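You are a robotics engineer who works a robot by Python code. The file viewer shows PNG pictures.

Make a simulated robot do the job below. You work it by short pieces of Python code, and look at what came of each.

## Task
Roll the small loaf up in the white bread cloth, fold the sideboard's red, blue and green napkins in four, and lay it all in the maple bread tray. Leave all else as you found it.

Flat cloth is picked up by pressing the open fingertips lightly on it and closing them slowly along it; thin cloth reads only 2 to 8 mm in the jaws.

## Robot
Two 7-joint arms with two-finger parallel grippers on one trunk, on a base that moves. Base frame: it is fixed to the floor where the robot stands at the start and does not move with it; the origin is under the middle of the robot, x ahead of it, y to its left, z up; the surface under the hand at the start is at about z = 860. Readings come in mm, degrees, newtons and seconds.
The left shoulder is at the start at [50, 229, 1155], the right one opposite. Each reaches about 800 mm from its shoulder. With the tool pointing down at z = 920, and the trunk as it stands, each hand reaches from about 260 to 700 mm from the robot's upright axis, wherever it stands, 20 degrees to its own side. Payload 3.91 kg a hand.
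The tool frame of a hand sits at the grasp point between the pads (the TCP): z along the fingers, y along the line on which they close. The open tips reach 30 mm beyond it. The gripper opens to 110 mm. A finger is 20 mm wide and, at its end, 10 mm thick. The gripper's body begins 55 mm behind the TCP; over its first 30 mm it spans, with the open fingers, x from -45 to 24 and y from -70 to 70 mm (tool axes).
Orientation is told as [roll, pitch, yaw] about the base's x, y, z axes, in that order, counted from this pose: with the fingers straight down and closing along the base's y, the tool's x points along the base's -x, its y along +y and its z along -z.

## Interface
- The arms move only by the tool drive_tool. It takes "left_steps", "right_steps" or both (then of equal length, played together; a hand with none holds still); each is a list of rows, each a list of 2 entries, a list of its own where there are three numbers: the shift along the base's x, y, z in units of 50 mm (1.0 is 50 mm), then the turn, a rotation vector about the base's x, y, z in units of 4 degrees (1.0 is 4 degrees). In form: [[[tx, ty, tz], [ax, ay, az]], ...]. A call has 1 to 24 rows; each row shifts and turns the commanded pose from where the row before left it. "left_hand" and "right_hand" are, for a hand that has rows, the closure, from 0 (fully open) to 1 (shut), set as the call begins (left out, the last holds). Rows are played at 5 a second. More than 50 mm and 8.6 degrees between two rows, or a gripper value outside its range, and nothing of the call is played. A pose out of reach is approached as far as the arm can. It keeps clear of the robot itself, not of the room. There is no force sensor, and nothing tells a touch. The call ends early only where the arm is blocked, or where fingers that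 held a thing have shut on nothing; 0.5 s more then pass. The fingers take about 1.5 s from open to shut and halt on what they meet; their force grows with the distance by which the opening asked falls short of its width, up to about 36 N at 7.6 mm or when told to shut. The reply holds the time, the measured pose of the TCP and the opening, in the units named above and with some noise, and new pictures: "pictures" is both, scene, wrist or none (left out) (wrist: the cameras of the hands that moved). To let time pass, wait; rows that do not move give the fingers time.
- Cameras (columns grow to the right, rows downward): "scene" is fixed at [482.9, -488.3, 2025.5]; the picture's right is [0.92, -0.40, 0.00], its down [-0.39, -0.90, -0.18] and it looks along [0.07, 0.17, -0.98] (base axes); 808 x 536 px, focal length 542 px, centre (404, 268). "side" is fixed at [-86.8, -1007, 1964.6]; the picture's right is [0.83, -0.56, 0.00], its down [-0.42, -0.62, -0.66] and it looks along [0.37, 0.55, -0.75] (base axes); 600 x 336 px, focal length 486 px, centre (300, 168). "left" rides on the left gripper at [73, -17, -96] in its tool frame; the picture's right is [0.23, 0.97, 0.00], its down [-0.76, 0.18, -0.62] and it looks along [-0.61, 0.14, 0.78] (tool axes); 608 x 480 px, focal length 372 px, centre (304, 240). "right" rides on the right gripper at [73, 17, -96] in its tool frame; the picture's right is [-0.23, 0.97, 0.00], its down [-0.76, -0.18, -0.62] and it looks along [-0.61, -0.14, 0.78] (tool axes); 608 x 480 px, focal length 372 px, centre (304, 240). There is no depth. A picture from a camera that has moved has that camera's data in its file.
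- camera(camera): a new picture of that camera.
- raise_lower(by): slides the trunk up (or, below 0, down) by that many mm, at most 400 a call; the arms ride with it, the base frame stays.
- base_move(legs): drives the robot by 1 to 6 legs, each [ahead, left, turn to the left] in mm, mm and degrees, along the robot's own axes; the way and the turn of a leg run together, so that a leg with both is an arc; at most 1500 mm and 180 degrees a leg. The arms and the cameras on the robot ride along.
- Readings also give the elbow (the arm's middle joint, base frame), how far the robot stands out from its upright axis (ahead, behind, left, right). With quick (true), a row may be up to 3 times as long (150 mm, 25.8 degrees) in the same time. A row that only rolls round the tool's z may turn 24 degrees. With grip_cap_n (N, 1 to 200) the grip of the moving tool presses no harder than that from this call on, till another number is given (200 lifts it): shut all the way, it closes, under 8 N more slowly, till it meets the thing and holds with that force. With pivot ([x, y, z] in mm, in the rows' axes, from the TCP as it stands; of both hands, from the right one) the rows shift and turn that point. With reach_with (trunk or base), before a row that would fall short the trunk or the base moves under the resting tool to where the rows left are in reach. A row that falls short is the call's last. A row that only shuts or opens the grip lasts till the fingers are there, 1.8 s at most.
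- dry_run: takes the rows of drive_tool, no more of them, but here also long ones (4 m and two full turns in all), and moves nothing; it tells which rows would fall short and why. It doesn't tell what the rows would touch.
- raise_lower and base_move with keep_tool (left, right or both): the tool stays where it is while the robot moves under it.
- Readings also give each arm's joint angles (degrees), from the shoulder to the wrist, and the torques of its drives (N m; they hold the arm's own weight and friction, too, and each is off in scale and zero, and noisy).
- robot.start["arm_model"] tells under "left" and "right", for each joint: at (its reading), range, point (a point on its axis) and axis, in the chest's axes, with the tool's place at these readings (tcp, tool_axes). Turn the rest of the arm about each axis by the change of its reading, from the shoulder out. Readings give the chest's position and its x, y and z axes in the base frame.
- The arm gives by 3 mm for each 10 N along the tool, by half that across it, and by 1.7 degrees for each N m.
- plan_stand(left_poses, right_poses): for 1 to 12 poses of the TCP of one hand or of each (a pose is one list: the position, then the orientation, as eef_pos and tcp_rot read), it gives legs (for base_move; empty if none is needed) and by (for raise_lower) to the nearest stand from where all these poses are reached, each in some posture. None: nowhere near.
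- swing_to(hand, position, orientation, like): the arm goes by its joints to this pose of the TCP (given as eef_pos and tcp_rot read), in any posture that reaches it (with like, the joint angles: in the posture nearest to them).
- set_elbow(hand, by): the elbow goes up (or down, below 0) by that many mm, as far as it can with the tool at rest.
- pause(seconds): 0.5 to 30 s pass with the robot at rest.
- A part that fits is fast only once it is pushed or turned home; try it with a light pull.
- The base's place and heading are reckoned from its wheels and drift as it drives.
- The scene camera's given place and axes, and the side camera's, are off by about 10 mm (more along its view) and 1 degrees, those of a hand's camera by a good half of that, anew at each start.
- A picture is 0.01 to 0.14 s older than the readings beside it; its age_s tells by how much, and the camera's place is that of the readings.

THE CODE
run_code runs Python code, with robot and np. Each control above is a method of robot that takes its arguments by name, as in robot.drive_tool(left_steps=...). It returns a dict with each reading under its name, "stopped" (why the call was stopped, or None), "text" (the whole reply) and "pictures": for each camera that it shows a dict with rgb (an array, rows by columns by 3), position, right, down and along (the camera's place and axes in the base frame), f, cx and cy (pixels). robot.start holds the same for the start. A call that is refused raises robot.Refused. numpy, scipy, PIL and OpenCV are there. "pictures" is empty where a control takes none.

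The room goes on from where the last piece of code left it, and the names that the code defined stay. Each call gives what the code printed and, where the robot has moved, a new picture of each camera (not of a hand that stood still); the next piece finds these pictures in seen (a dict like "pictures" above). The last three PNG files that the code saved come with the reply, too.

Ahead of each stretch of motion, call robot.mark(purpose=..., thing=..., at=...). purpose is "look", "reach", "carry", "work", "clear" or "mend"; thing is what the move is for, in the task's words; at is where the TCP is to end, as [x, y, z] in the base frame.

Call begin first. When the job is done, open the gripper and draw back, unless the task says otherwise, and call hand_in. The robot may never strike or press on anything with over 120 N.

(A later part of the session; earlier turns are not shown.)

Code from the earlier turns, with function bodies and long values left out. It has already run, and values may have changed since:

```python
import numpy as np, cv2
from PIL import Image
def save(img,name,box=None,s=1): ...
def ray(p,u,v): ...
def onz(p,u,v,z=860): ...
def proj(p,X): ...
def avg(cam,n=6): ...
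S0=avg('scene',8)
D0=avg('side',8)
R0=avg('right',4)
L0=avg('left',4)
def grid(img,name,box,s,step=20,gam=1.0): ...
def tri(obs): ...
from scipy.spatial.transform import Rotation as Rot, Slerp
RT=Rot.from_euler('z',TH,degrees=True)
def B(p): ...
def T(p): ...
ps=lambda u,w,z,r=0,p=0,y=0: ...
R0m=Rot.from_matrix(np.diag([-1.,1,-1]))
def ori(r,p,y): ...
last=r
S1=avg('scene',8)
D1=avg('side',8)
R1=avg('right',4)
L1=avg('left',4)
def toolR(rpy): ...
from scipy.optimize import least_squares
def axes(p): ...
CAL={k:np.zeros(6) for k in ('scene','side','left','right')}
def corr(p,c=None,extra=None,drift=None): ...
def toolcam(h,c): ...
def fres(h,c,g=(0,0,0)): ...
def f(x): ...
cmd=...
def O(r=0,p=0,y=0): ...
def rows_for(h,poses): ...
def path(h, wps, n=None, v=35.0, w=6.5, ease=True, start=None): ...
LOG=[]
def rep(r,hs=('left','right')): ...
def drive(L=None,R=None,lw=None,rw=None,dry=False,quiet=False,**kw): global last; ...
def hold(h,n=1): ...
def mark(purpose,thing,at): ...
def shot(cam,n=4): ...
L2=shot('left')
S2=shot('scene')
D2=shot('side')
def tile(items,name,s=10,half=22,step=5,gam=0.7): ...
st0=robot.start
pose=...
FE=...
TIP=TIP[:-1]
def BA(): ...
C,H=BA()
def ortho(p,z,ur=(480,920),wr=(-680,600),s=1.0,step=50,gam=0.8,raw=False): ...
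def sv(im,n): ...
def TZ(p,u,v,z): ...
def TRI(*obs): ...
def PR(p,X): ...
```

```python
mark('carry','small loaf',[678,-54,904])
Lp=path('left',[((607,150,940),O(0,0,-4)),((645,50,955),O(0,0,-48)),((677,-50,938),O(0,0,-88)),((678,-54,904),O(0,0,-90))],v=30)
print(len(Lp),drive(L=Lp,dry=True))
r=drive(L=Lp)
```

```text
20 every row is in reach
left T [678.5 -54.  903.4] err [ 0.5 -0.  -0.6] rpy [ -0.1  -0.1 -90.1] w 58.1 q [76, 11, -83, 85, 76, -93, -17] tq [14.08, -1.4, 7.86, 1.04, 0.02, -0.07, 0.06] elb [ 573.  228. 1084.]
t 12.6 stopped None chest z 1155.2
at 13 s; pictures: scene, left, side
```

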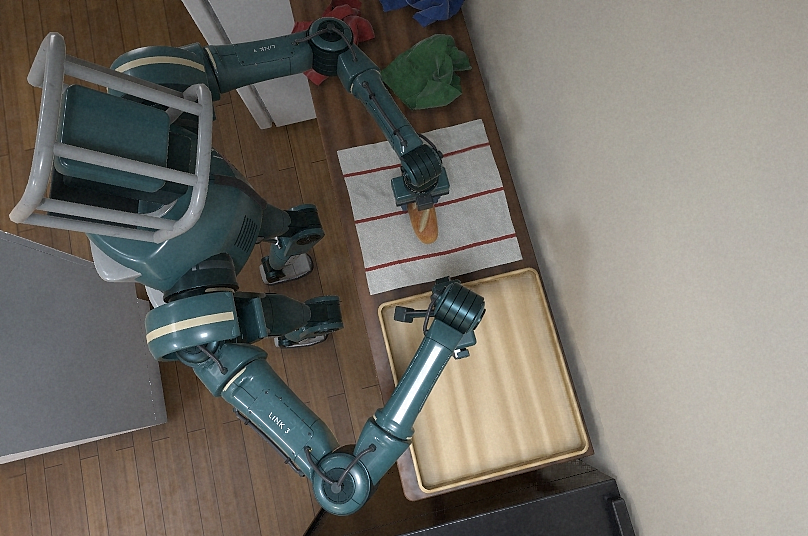

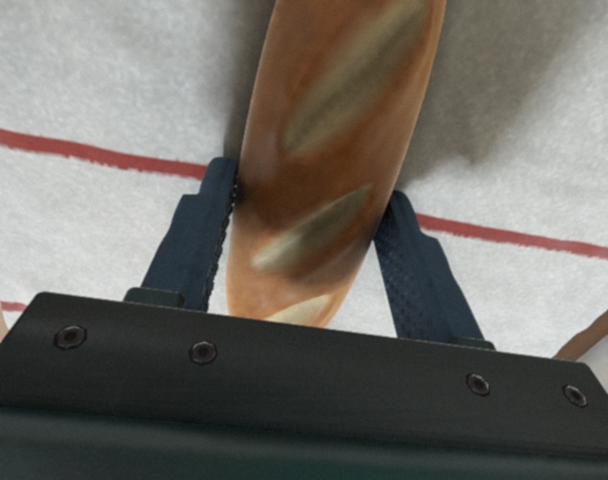

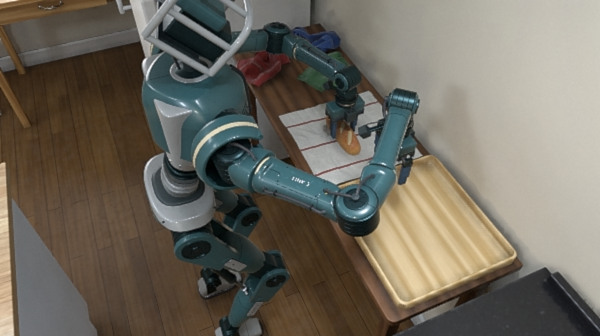

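```python
mark('clear','small loaf',[678,-54,904])
r=drive(L=hold('left'),lw=82)
L3=shot('left')
sv(L3['rgb'],'a.png')
```

```text
left T [678.6 -54.1 904.5] err [ 0.6 -0.1  0.5] rpy [ -0.1  -0.1 -90.1] w 82.1 q [76, 11, -83, 85, 76, -93, -17] tq [13.66, -1.8, 7.23, 0.63, 0.08, -0.06, 0.02] elb [ 573.  228. 1084.]
t 13.3 stopped None chest z 1155.2
at 13 s; pictures: scene, left, side, a.png
```

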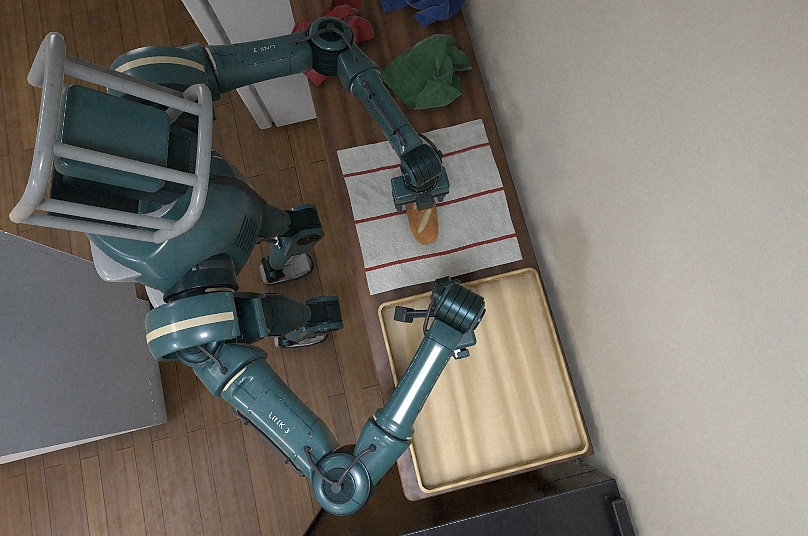

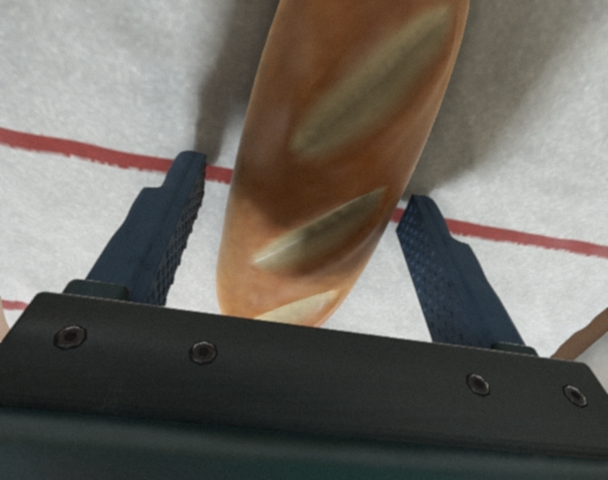

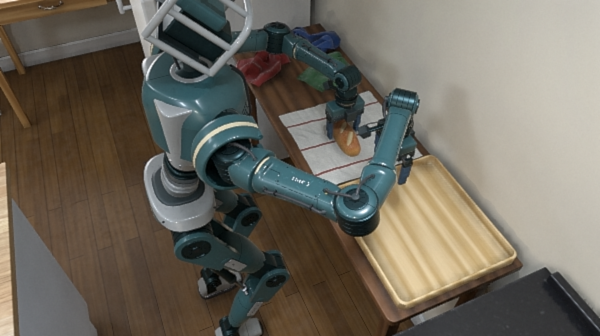

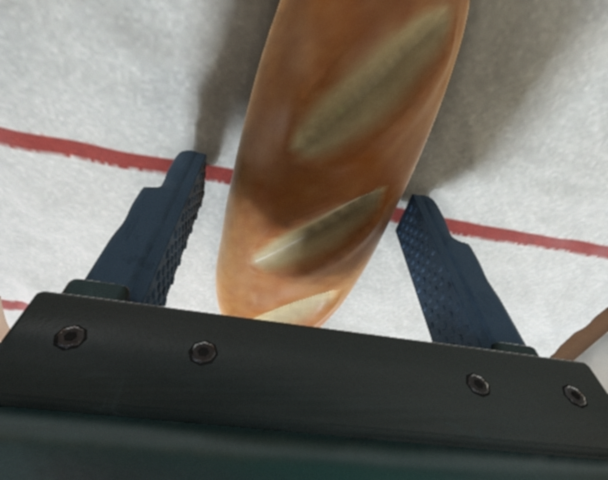

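```python
AM=robot.start['arm_model']
def fk(h,q):
    m=AM[h]; Rm=np.eye(3); t=np.zeros(3); pts=[];axs=[]
    for a0,p,ax,qq in zip(m['at'],m['point'],m['axis'],q):
        p=np.array(p);ax=np.array(ax)/np.linalg.norm(ax)
        pts.append(Rm@p+t);axs.append(Rm@ax)
        Q=Rot.from_rotvec(ax*np.radians(qq-a0)).as_matrix()
        t=Rm@(p-Q@p)+t; Rm=Rm@Q
    return Rm@np.array(m['tcp'])+t,np.array(pts),np.array(axs),Rm
def force(h,r,r0):
    tcp,pts,axs,_=fk(h,r[h+'_joint angles'])
    J=np.cross(axs,(tcp-pts)/1000)
    dt=np.array(r[h+'_joint torques'])-np.array(r0[h+'_joint torques'])
    return -np.linalg.lstsq(J,dt,rcond=None)[0]   # force on the hand, chest axes ~ table axes
def tcp_for(c,Q):
    # TCP so that the lowest edge of the tips is at c
    M=(Q*R0m); x=M.apply([1,0,0]); s=-np.clip(x[2]/0.05,-1,1)
    return np.array(c,float)-M.apply([10*s,0,30])
Qn=O(0,-30,0)
pl=tcp_for((545,56,895),Qn); pr=tcp_for((543,-164,895),Qn)
print(pl,pr)
mark('reach','white bread cloth',pl)
Lp=path('left',[((676,-52,955),O(0,0,-88)),((600,20,965),O(0,-15,-40)),(pl,Qn)],v=35,w=7)
Rp=path('right',[((590,-230,985),O(0,-15,0)),(pr,Qn)],n=len(Lp))
print(len(Lp),drive(L=Lp,R=Rp,dry=True))
```

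```text
[538.66025404  56.         925.98076211] [ 536.66025404 -164.          925.98076211]
19 right hand would fall short: row 15, 16, 17, 18, 19 (row 15: joint 4 at its end (1 is at the shoulder); short by 4.0 mm and 1.0 degrees; the last pose is in reach with the trunk moved by 50.0 mm; with reach_with the robot looks for a place from which the rows are in reach)
at 13 s; pictures: scene, side
```

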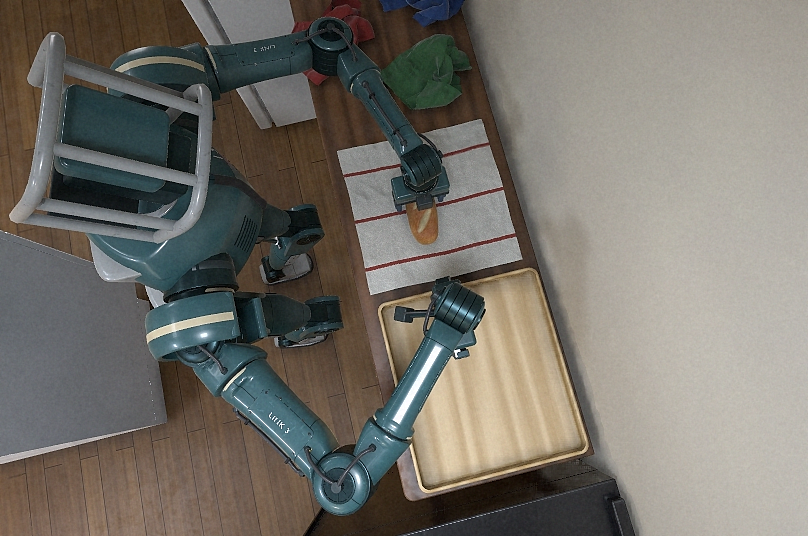

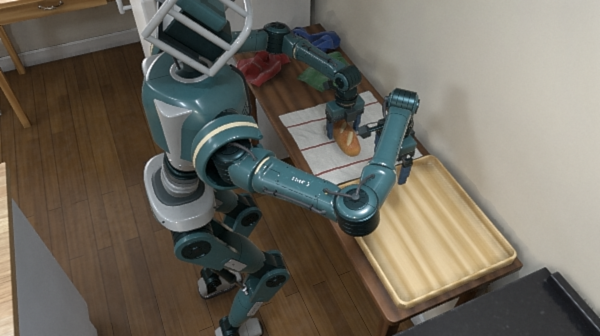

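```python
for t in (22,18,15):
    Qn=O(0,-t,0)
    pl=tcp_for((545,56,890),Qn); pr=tcp_for((543,-164,890),Qn)
    Lp=path('left',[((676,-52,955),O(0,0,-88)),((600,20,960),O(0,-t/2,-40)),(pl,Qn)],v=35,w=7)
    Rp=path('right',[((590,-230,975),O(0,-t/2,0)),(pr,Qn)],n=len(Lp))
    ex=[((545,34,864),-t),((560,34,940),-t+10),((630,34,975),0),((690,34,950),15),((720,34,915),30)]
    L2_=[(tcp_for(c,O(0,p,0)),O(0,p,0)) for c,p in ex]; R2_=[(tcp_for((c[0],-142,c[2]),O(0,p,0)),O(0,p,0)) for c,p in ex]
    print(t,len(Lp),drive(L=Lp+L2_,R=Rp+R2_,dry=True))
```

```text
22 19 every row is in reach
18 18 every row is in reach
15 18 every row is in reach
at 13 s; pictures: scene, side
```

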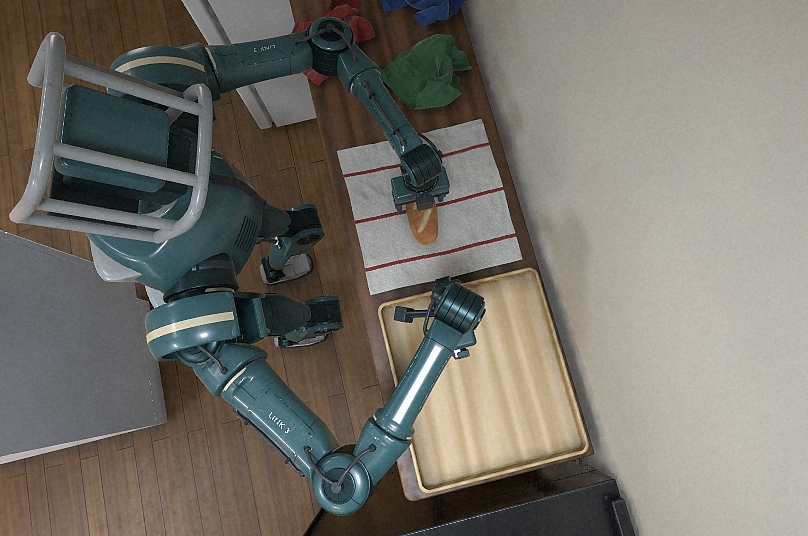

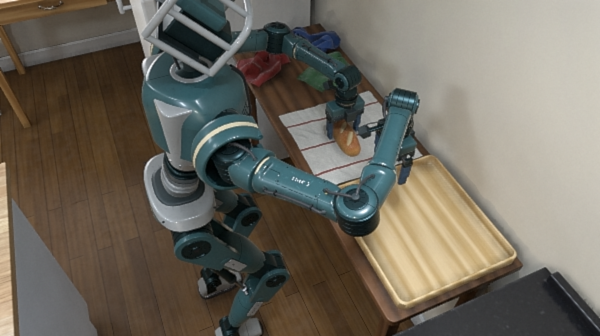

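```python
Qn=O(0,-20,0)
pl=tcp_for((545,56,885),Qn); pr=tcp_for((543,-164,885),Qn)
Lp=path('left',[((677,-53,958),O(0,0,-88)),((600,20,960),O(0,-10,-40)),(pl,Qn)],v=35,w=7)
Rp=path('right',[((590,-230,975),O(0,-10,0)),(pr,Qn)],n=len(Lp))
mark('reach','white bread cloth',pl)
k=[i for i,(p,_) in enumerate(Lp) if p[2]>950][0]+1
drive(L=Lp[:k],R=Rp[:k],rw=46,quiet=True)
r=drive(L=Lp[k:],R=Rp[k:],lw=46,rw=46,grip_cap_n=20); r_free=r
L4=shot('left');R4=shot('right');S4=shot('scene');D4=shot('side')
grid(L4['rgb'],'a.png',(0,0,608,400),2,20); grid(R4['rgb'],'b.png',(0,0,608,400),2,20)
```

```text
left T [544.8  55.7 917. ] err [ 0.7 -0.3  0.4] rpy [ -0.  -20.    0.1] w 45.6 q [64, 35, -81, 139, 51, -104, 96] tq [9.17, -0.05, 6.3, 1.38, -0.15, -0.02, -0.02] elb [ 514.  350. 1043.]
right T [ 542.3 -164.   916. ] err [ 0.2 -0.  -0.6] rpy [  0.3 -19.9  -0.1] w 45.6 q [84, 42, -100, 142, -123, 89, -78] tq [8.77, 0.89, 4.29, 1.79, -0.13, 0.0, 0.15] elb [ 517. -461. 1127.]
t 18.1 stopped None chest z 1154.9
at 18 s; pictures: scene, right, left, side, a.png, b.png
```

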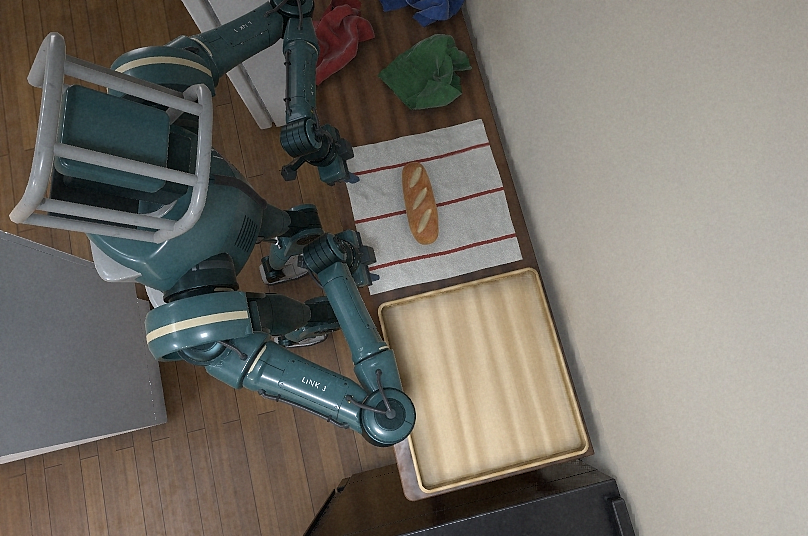

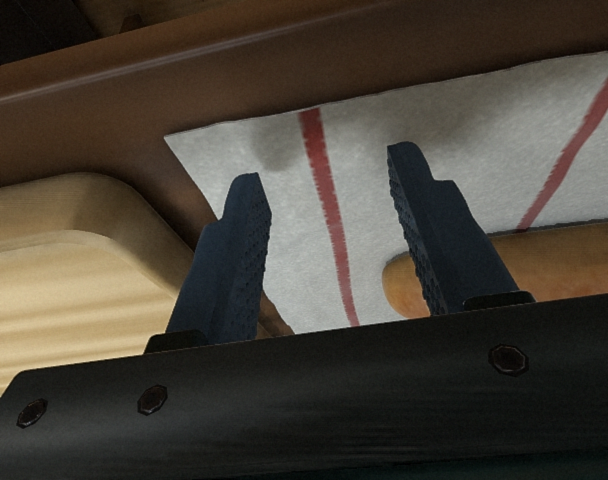

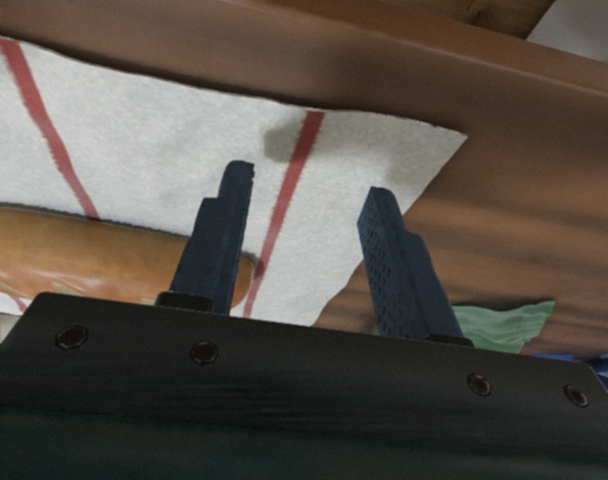

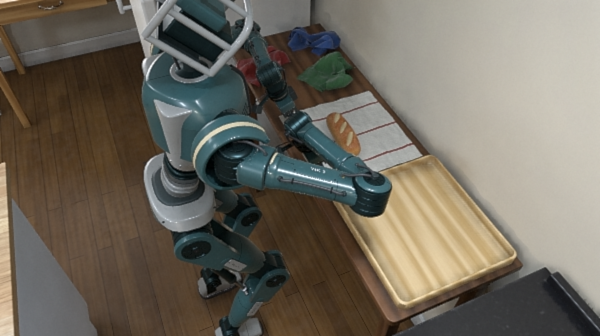

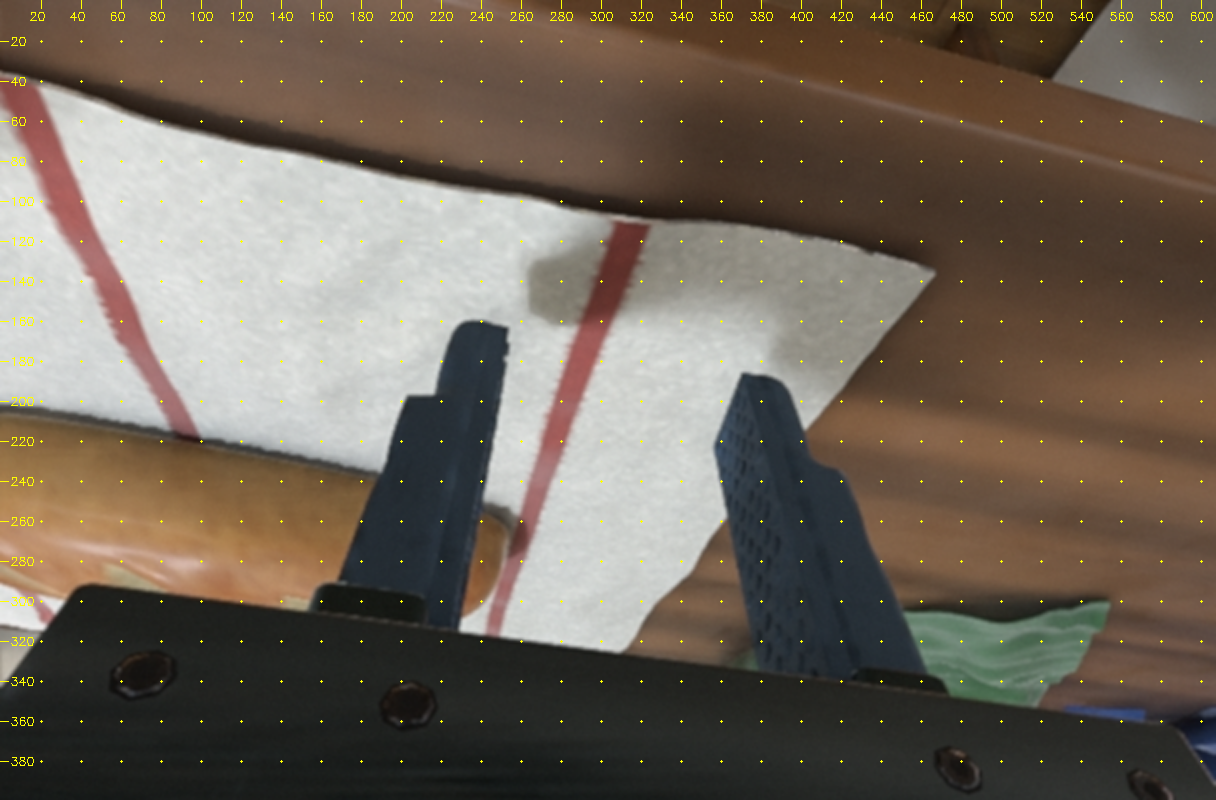

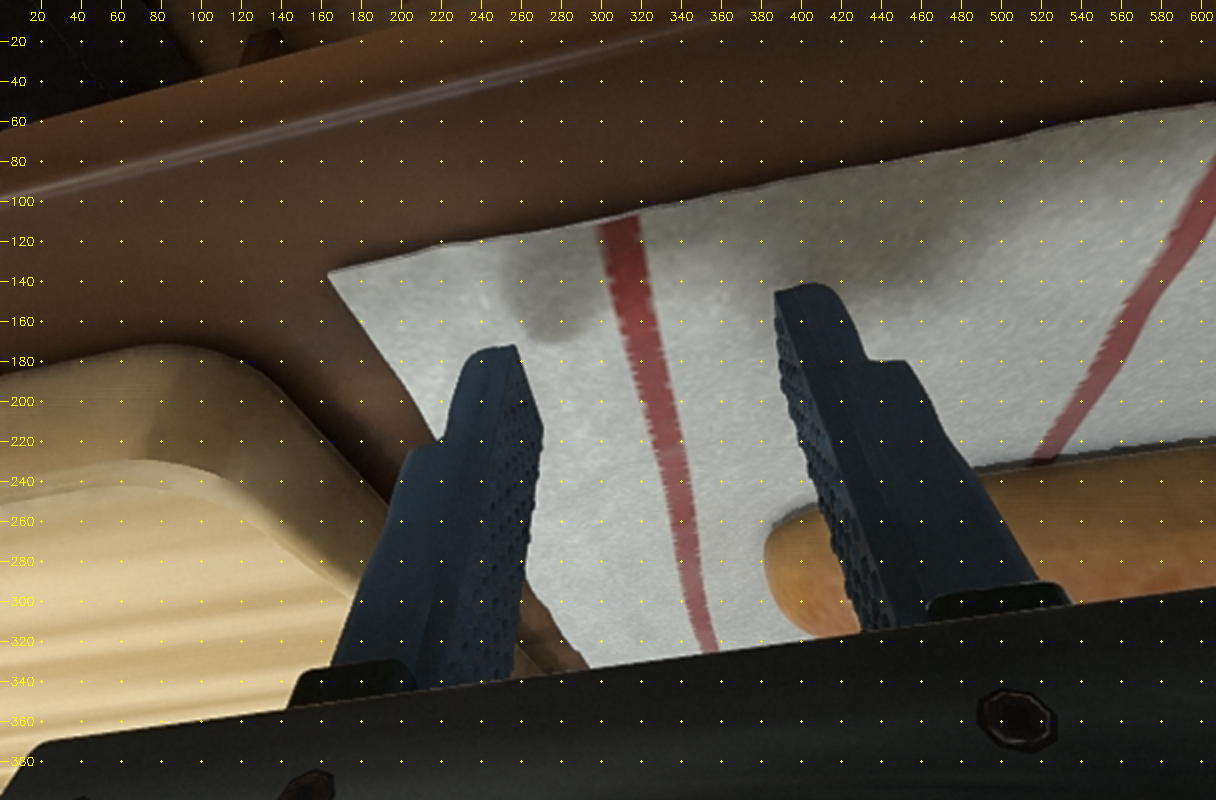

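```python
pose['l4']=(B(cmd['left'][0]),[0,-20,-10],1); pose['r4']=(B(cmd['right'][0]),[0,-20,-10],1)
L4['pose']='l4';R4['pose']='r4'
FE['c1'][1].append((L4,(467,135))); FE['s1n'][1].append((L4,(315.5,110.5))); FE['s2n'][1].append((L4,(6,37.5)))
FE['c4'][1].append((R4,(163,136))); FE['s3n'][1].append((R4,(308,108.5)))
FE['grn']=(None,[(S0,(378.5,75)),(D1,(296.5,77.5)),(L4,(554,300))])
C,H=BA(); CAL.update({k:v.copy() for k,v in C.items()})
for z in (858,861,864,867):
    print(z,TZ(L4,467,135,z).round(1),TZ(L4,315.5,110.5,z).round(1),TZ(L4,6,37.5,z).round(1),TZ(R4,163,136,z).round(1),TZ(R4,308,108.5,z).round(1))
sv(ortho(S4,880,(500,900),(-260,160),2.5,50),'a.png')
```

```text
redc left [0.7 2.7]
tip l0 scene [-0.4 -0.2]
tip l0 side [0.6 0.3]
tip r0 side [ 0.2 -0.2]
tip r0 scene [-0.2 -0.4]
tip l1 scene [ 0.4 -0.6]
tip l1 side [0.6 0.1]
tip r1 side [ 0.4 -0.2]
tip l2 scene [-0.2 -0.3]
tip l2 side [0.1 0. ]
{'scene': array([ 8.1 , -5.94, -0.79,  0.02, -0.14,  0.58]), 'side': array([11.27, -7.11,  7.66,  0.09,  0.36, -0.62]), 'left': array([-2.88, -3.72, -5.34, -0.88,  0.22,  0.55]), 'right': array([-7.17,  1.24,  7.56, -0.26, -0.15, -0.62])} drift [ 1.88 -4.68  0.08] H 863.6 +- 1.8
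{'l0': [0.1, -0.3, -0.3, 0.0, -0.0, 0.0], 'r0': [-0.0, 0.0, -0.7, 0.1, -0.0, 0.1], 'l1': [-0.7, 0.2, 0.6, 0.0, -0.3, 0.1], 'r1': [-0.9, -0.0, -0.5, -0.0, -0.1, -0.1], 'l2': [1.3, -0.2, 0.1, -0.1, -0.0, 0.2], 'l4': [1.4, 1.3, 1.1, 0.0, -0.1, -0.1], 'r4': [-2.2, -1.0, -0.7, -0.0, 0.1, -0.0]}
{'c4': [531.0, -222.0, 865.0], 's3n': [533.0, -166.0, 866.0], 's2n': [535.0, -57.0, 865.0], 's1n': [535.0, 54.0, 866.0], 'c1': [532.0, 117.0, 865.0], 'c2': [874.0, 114.0, 866.0], 's1f': [874.0, 51.0, 866.0], 's2f': [876.0, -59.0, 866.0], 's3f': [874.0, -169.0, 866.0], 'c3': [873.0, -226.0, 866.0], 'redc': [681.0, 370.0, 868.0], 'redc2': [526.0, 289.0, 863.0], 'blc2': [720.0, 437.0, 863.0], 'sc1': [579.0, 141.0, 904.0], 'sc2a': [585.0, 173.0, 905.0], 'sc2b': [628.0, 138.0, 902.0], 'sc3a': [635.0, 175.0, 903.0], 'sc3b': [679.0, 139.0, 895.0], 'grn': [669.0, 281.0, 861.0]}
858 [534.9 119.3 858. ] [539.9  53.6 858. ] [538.7 -62.8 858. ] [ 539.6 -225.2  858. ] [ 542.1 -165.6  858. ]
861 [532.5 117.3 861. ] [537.4  53.2 861. ] [536.2 -60.4 861. ] [ 537.3 -223.5  861. ] [ 539.7 -165.3  861. ]
864 [530.2 115.3 864. ] [535.   52.7 864. ] [533.8 -58.1 864. ] [ 534.9 -221.7  864. ] [ 537.2 -165.1  864. ]
867 [527.8 113.2 867. ] [532.5  52.3 867. ] [531.4 -55.7 867. ] [ 532.6 -220.   867. ] [ 534.8 -164.8  867. ]
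at 18 s; pictures: a.png
```

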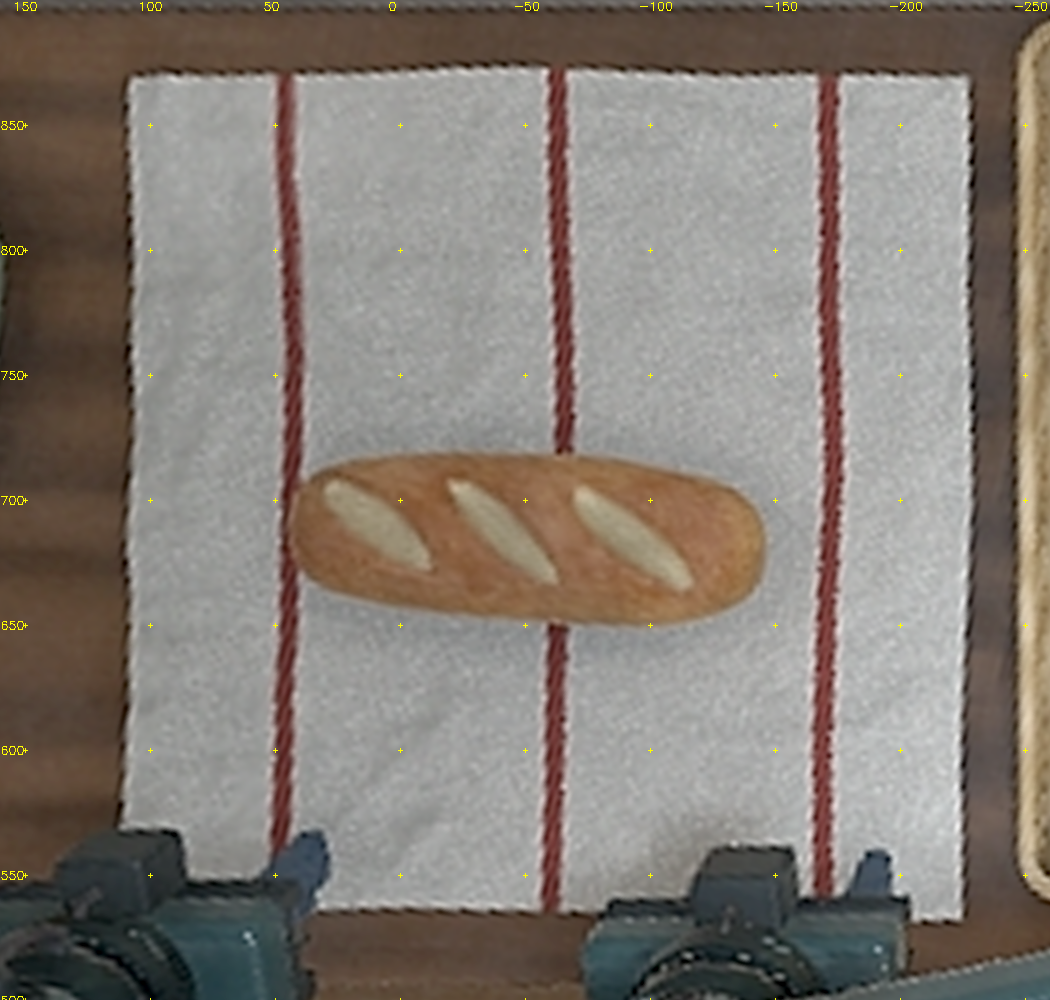

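```python
def tips(h): 
    p,Q=cmd[h]; return p-tcp_for((0,0,0),Q)
def press(hs,r0,step=1.5,Fz=4.,maxn=6,zmin=855):
    done={h:False for h in hs}
    for i in range(maxn):
        a={('L' if h=='left' else 'R'):[(cmd[h][0]-[0,0,0 if done[h] else step],cmd[h][1])] for h in hs}
        r=drive(**a,quiet=True)
        for h in hs:
            F=force(h,r,r0); e=T(r[h+'_eef_pos'])-cmd[h][0]
            print(h,'tip z',tips(h)[2].round(1),'F',F.round(1),'err',e.round(1))
            if F[2]>Fz or tips(h)[2]<=zmin: done[h]=True
        if all(done.values()): break
    return r
pl=tcp_for((546,56,867),Qn); pr=tcp_for((547,-164,868),Qn)
mark('reach','white bread cloth',pl)
r0=drive(L=path('left',[(pl,Qn)],n=3),R=path('right',[(pr,Qn)],n=3))
print(force('left',r0,r_free).round(1),force('right',r0,r_free).round(1))
r=press(['left','right'],r0,step=2,maxn=5)
```

```text
left T [545.5  55.7 898.5] err [ 0.4 -0.3 -0.1] rpy [ -0. -20.   0.] w 45.6 q [62, 36, -84, 138, 47, -102, 95] tq [8.53, -0.15, 6.06, 1.91, -0.25, -0.06, -0.01] elb [ 509.  353. 1035.]
right T [ 546.5 -164.4  899.6] err [ 0.3 -0.4 -0. ] rpy [  0.2 -19.8  -0.1] w 45.6 q [82, 42, -102, 140, -127, 87, -78] tq [8.85, -0.05, 4.31, 2.16, -0.15, 0.15, 0.24] elb [ 516. -461. 1118.]
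t 19.3 stopped None chest z 1154.9
[ 1.6 -0.1  0. ] [ 0.8 -1.5 -0.4]
left tip z 865.0 F [-1.4  0.3  1.3] err [ 0.4 -0.6 -0.2]
right tip z 866.0 F [ 0.  -0.5  2. ] err [ 0.6 -0.4 -0.1]
left tip z 863.0 F [-0.6  0.1  0.9] err [ 0.2 -0.2 -0. ]
right tip z 864.0 F [ 0.2 -0.3  3.8] err [ 0.6 -0.4  0.9]
left tip z 861.0 F [-0.7 -0.2  0.3] err [-0.1 -0.3  0.3]
right tip z 862.0 F [ 0.3 -0.3  7.3] err [ 0.6 -0.3  2.7]
left tip z 859.0 F [0.4 0.2 4.6] err [ 0.3 -0.4  1.8]
right tip z 862.0 F [0.2 0.7 8.3] err [ 0.5 -0.2  2.7]
at 22 s; pictures: scene, right, left, side
```

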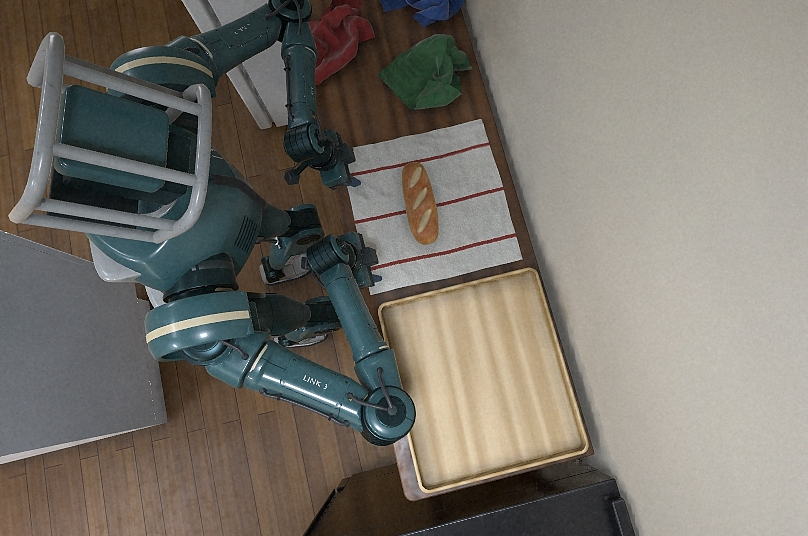

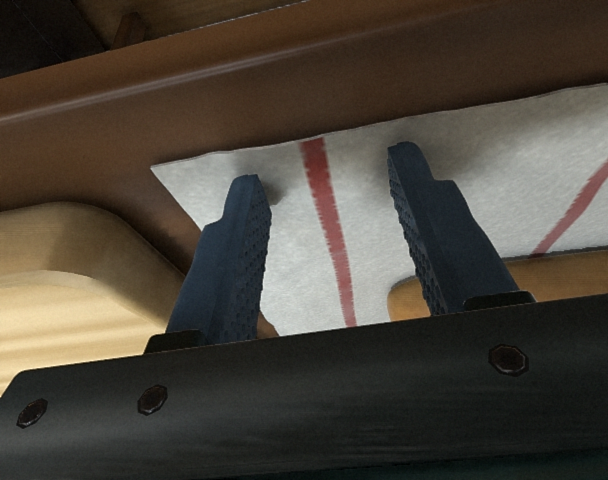

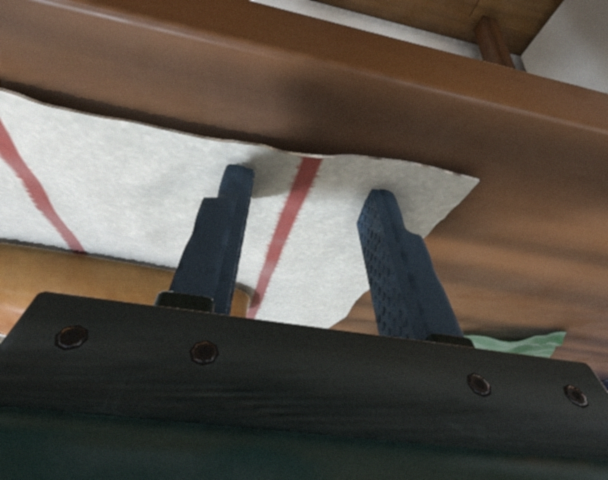

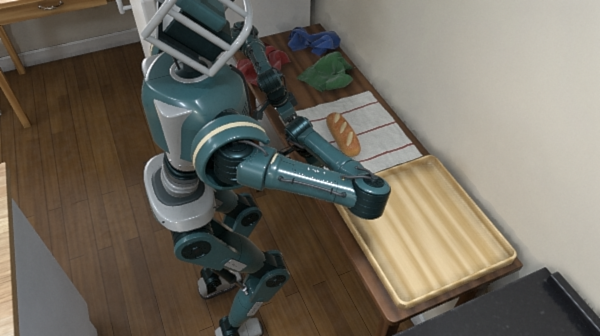

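```python
mark('reach','white bread cloth',cmd['left'][0]+[0,-18,0])
n=13
Lp=path('left',[(cmd['left'][0]+[0,-18,0],None)],n=n,ease=False); Rp=path('right',[(cmd['right'][0]+[0,18,0.8],None)],n=n,ease=False)
r=drive(L=Lp,R=Rp,lw=0,rw=0,grip_cap_n=7.5)
```

```text
left T [546.   37.6 892.5] err [ 0.8 -0.4  1.9] rpy [ -0.  -20.3  -0.1] w 2.6 q [62, 32, -84, 135, 46, -103, 96] tq [7.51, -0.13, 4.82, 1.24, -0.09, 0.01, 0.06] elb [ 516.  333. 1026.]
right T [ 545.6 -145.9  896.3] err [-0.5  0.1  1.9] rpy [ -0.3 -20.1   0. ] w 2.2 q [81, 36, -102, 138, -127, 89, -75] tq [7.57, 0.15, 3.54, 2.33, -0.05, -0.1, 0.21] elb [ 531. -439. 1112.]
t 25.1 stopped None chest z 1154.8
at 25 s; pictures: scene, right, left, side
```

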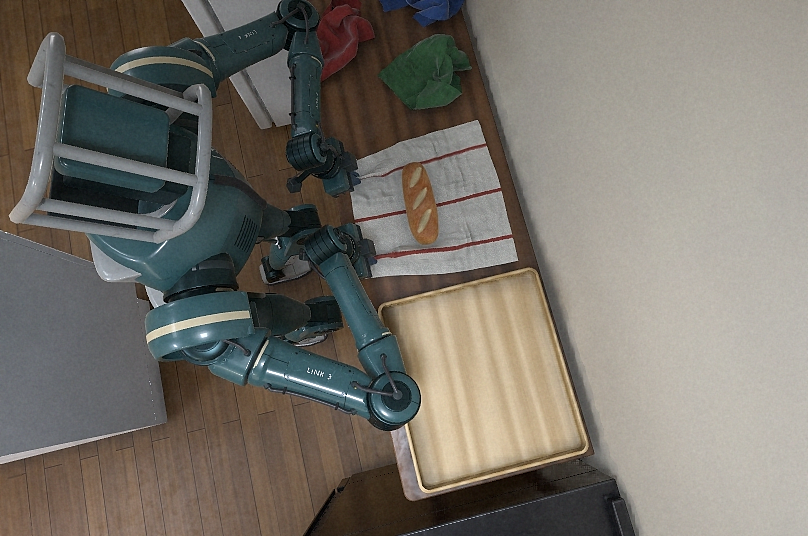

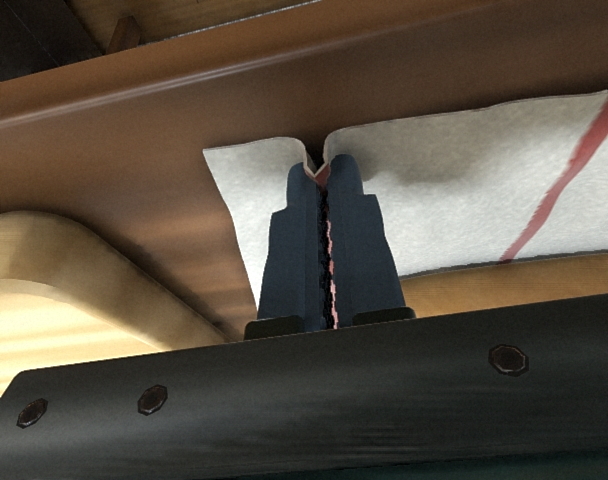

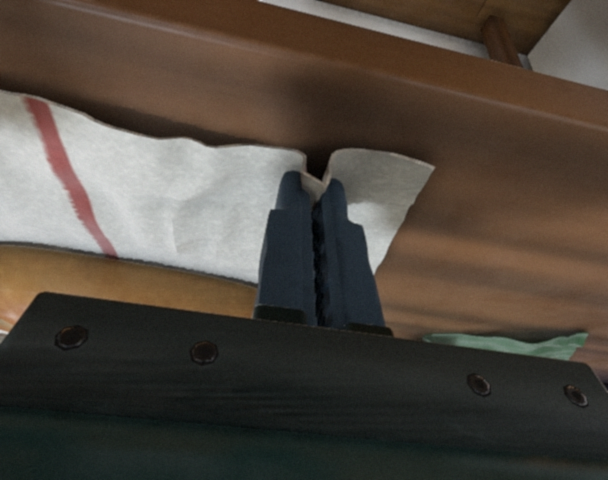

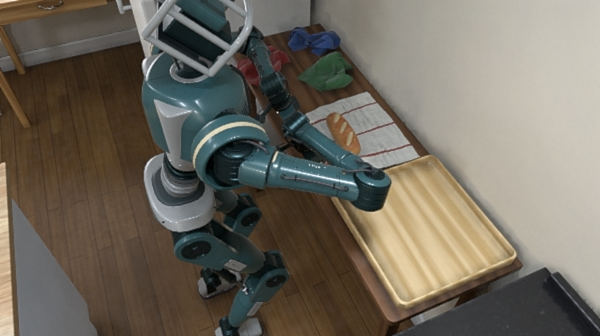

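```python
def tc(c,Q): return (np.array(c,float)-(Q*R0m).apply([0,0,30]),Q)   # pose from the tip centre
def tipc(h): return cmd[h][0]+(cmd[h][1]*R0m).apply([0,0,30])
arc=[((566,903),-15),((596,940),-4),((640,960),9),((685,953),21),((712,935),28),((720,921),30)]
Lp=path('left',[tc((u+3*i/5,38,z),O(0,p,0)) for i,((u,z),p) in enumerate(arc)],n=16)
Rp=path('right',[tc((u-3*i/5,-146,z+2),O(0,p,0)) for i,((u,z),p) in enumerate(arc)],n=16)
print(drive(L=Lp,R=Rp,dry=True))
mark('work','white bread cloth',Lp[-1][0])
r=drive(L=Lp,R=Rp,grip_cap_n=15)
```

```text
every row is in reach
left T [738.8  37.1 947.3] err [ 0.8 -0.9  0.3] rpy [ 0.3 29.8 -0.1] w 2.4 q [86, 6, -91, 44, 106, -110, 40] tq [16.13, -0.57, 5.53, -0.41, 0.22, -0.34, 0.06] elb [ 583.  201. 1132.]
right T [ 731.2 -145.6  949.1] err [-0.8  0.4  0.1] rpy [ 0.1 29.8  0.4] w 2.4 q [88, 12, -94, 51, -70, 108, -139] tq [15.84, 0.71, 4.12, 0.77, 0.27, 0.31, 0.25] elb [ 581. -317. 1139.]
t 28.8 stopped None chest z 1153.5
at 29 s; pictures: scene, right, left, side
```

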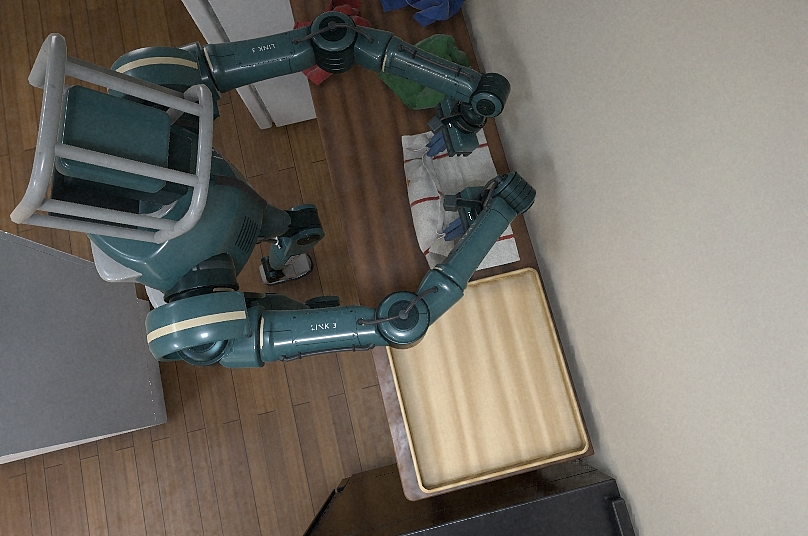

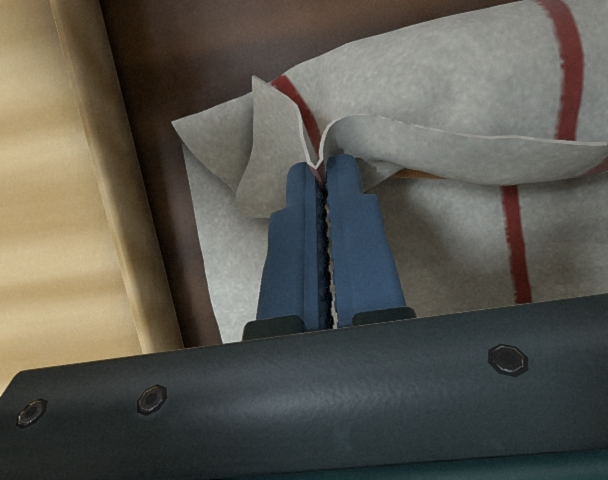

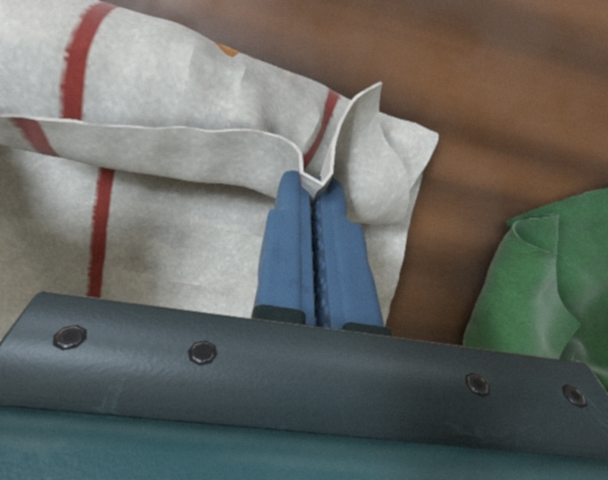

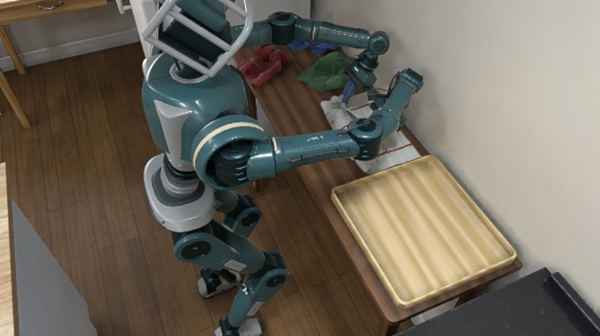

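```python
L5=shot('left');R5=shot('right');S5=shot('scene')
sv(ortho(S5,890,(560,900),(-260,160),2.5,50),'a.png')
print(force('left',last,LOG[-2]))
print('stripe edge',TRI((L5,(24,118)),(R5,(607,144))))
```

```text
[ -7.10385018   0.54308805 -13.42630291]
stripe edge (array([718.6, -59.4, 937.2]), [array([-1. ,  7.7]), array([-0.1, -8.5])])
at 29 s; pictures: a.png
```

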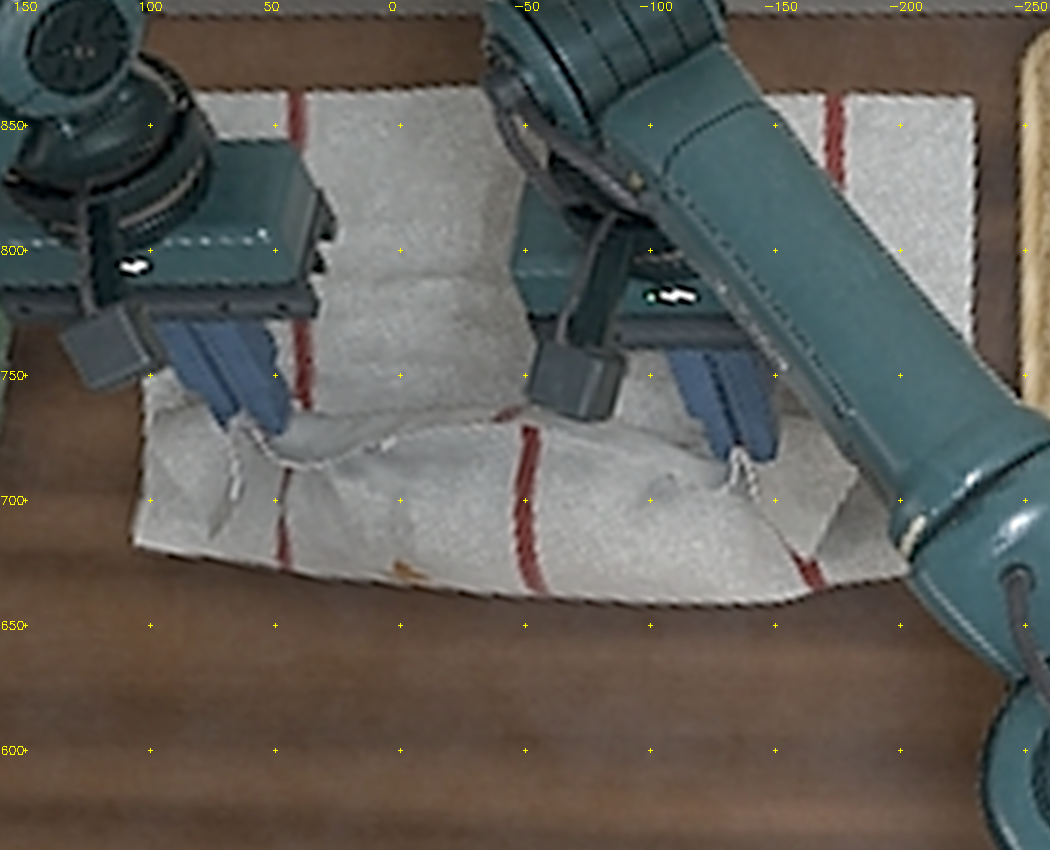

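```python
mark('work','white bread cloth',cmd['left'][0]+[3,3,-10])
drive(L=path('left',[(cmd['left'][0]+[4,3,-12],None)],n=2),R=path('right',[(cmd['right'][0]+[4,-3,-12],None)],n=2),quiet=True)
mark('clear','white bread cloth',cmd['left'][0]+[14,0,8])
r=drive(L=hold('left',2)+path('left',[(cmd['left'][0]+[14,0,8],O(0,24,0))],n=3),R=hold('right',2)+path('right',[(cmd['right'][0]+[14,0,8],O(0,24,0))],n=3),lw=40,rw=40)
```

```text
left T [756.6  40.8 942.6] err [ 0.6 -0.2 -0.4] rpy [-0.1 24.3 -0.1] w 40.6 q [86, 7, -90, 44, 103, -106, 38] tq [15.73, -0.81, 5.86, -0.07, 0.32, -0.31, 0.05] elb [ 583.  205. 1134.]
right T [ 749.  -148.5  945.9] err [-1.   0.5  0.9] rpy [ 0.1 24.2  0.2] w 40.3 q [88, 13, -94, 51, -73, 104, -140] tq [15.41, 0.67, 4.44, 0.81, 0.38, 0.29, 0.22] elb [ 580. -319. 1143.]
t 32.5 stopped None chest z 1153.5
at 33 s; pictures: scene, right, left, side
```

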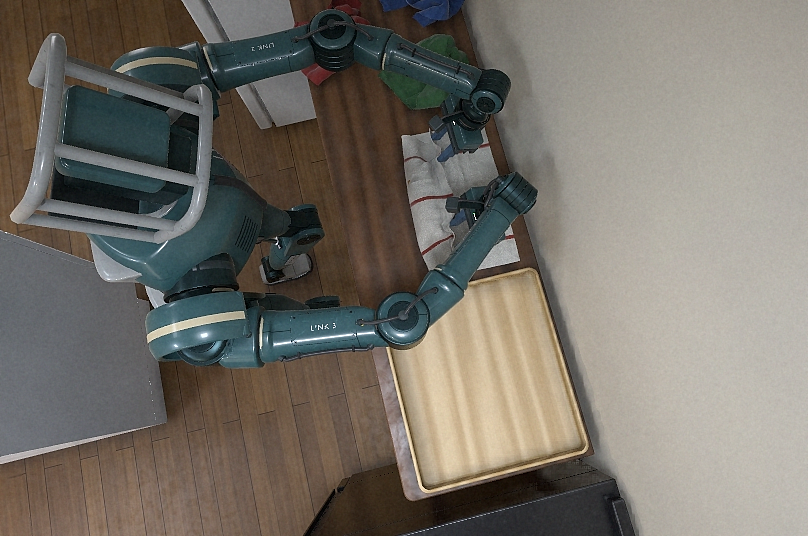

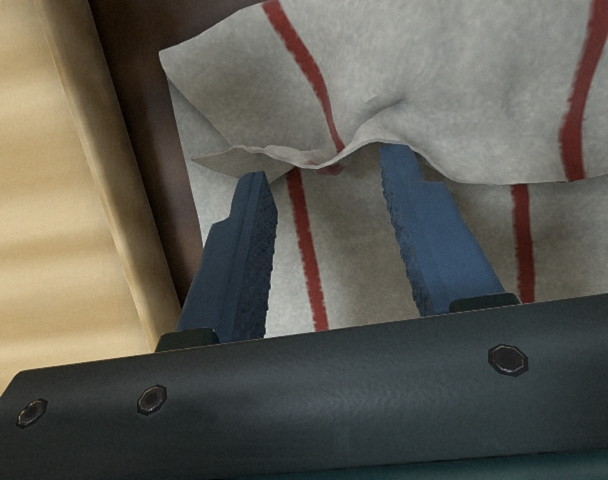

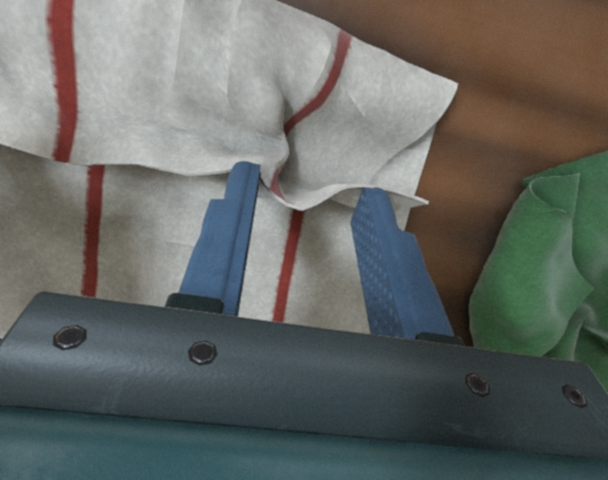

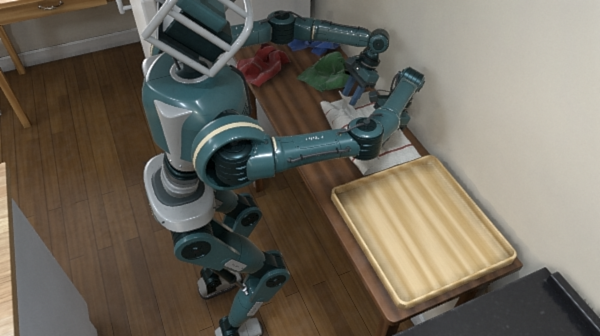

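```python
Qf=O(0,-15,0)
pl=tcp_for((845,50,880),Qf); pr=tcp_for((844,-166,882),Qf)
Lp=path('left',[tc((790,44,915),O(0,8,0)),(pl,Qf)],n=9); Rp=path('right',[tc((785,-155,917),O(0,8,0)),(pr,Qf)],n=9)
print(drive(L=Lp,R=Rp,dry=True))
mark('reach','white bread cloth',pl)
r=drive(L=Lp,R=Rp); r_free=r
L6=shot('left');R6=shot('right');S6=shot('scene');D6=shot('side')
sv(np.vstack([ortho(L6,862,(760,910),(-260,160),2.5,20),ortho(R6,865,(760,910),(-260,160),2.5,20)]),'a.png')
sv(ortho(S6,890,(560,900),(-260,160),2.5,50),'b.png')
```

```text
every row is in reach
left T [846.7  49.7 911.3] err [-0.2 -0.3 -0.3] rpy [ -0.  -14.8   0.1] w 40.6 q [87, 15, -97, 61, 80, -72, 49] tq [16.38, -1.63, 7.14, -1.01, 0.03, 0.0, -0.02] elb [ 577.  250. 1135.]
right T [ 845.2 -164.6  914.1] err [-0.7  1.4  0.5] rpy [  0.1 -15.1   0.1] w 40.3 q [88, 20, -98, 65, -99, 71, -133] tq [15.03, 0.32, 4.98, 0.41, -0.17, -0.24, 0.23] elb [ 571. -359. 1142.]
t 35.4 stopped None chest z 1152.7
at 35 s; pictures: scene, right, left, side, a.png, b.png
```

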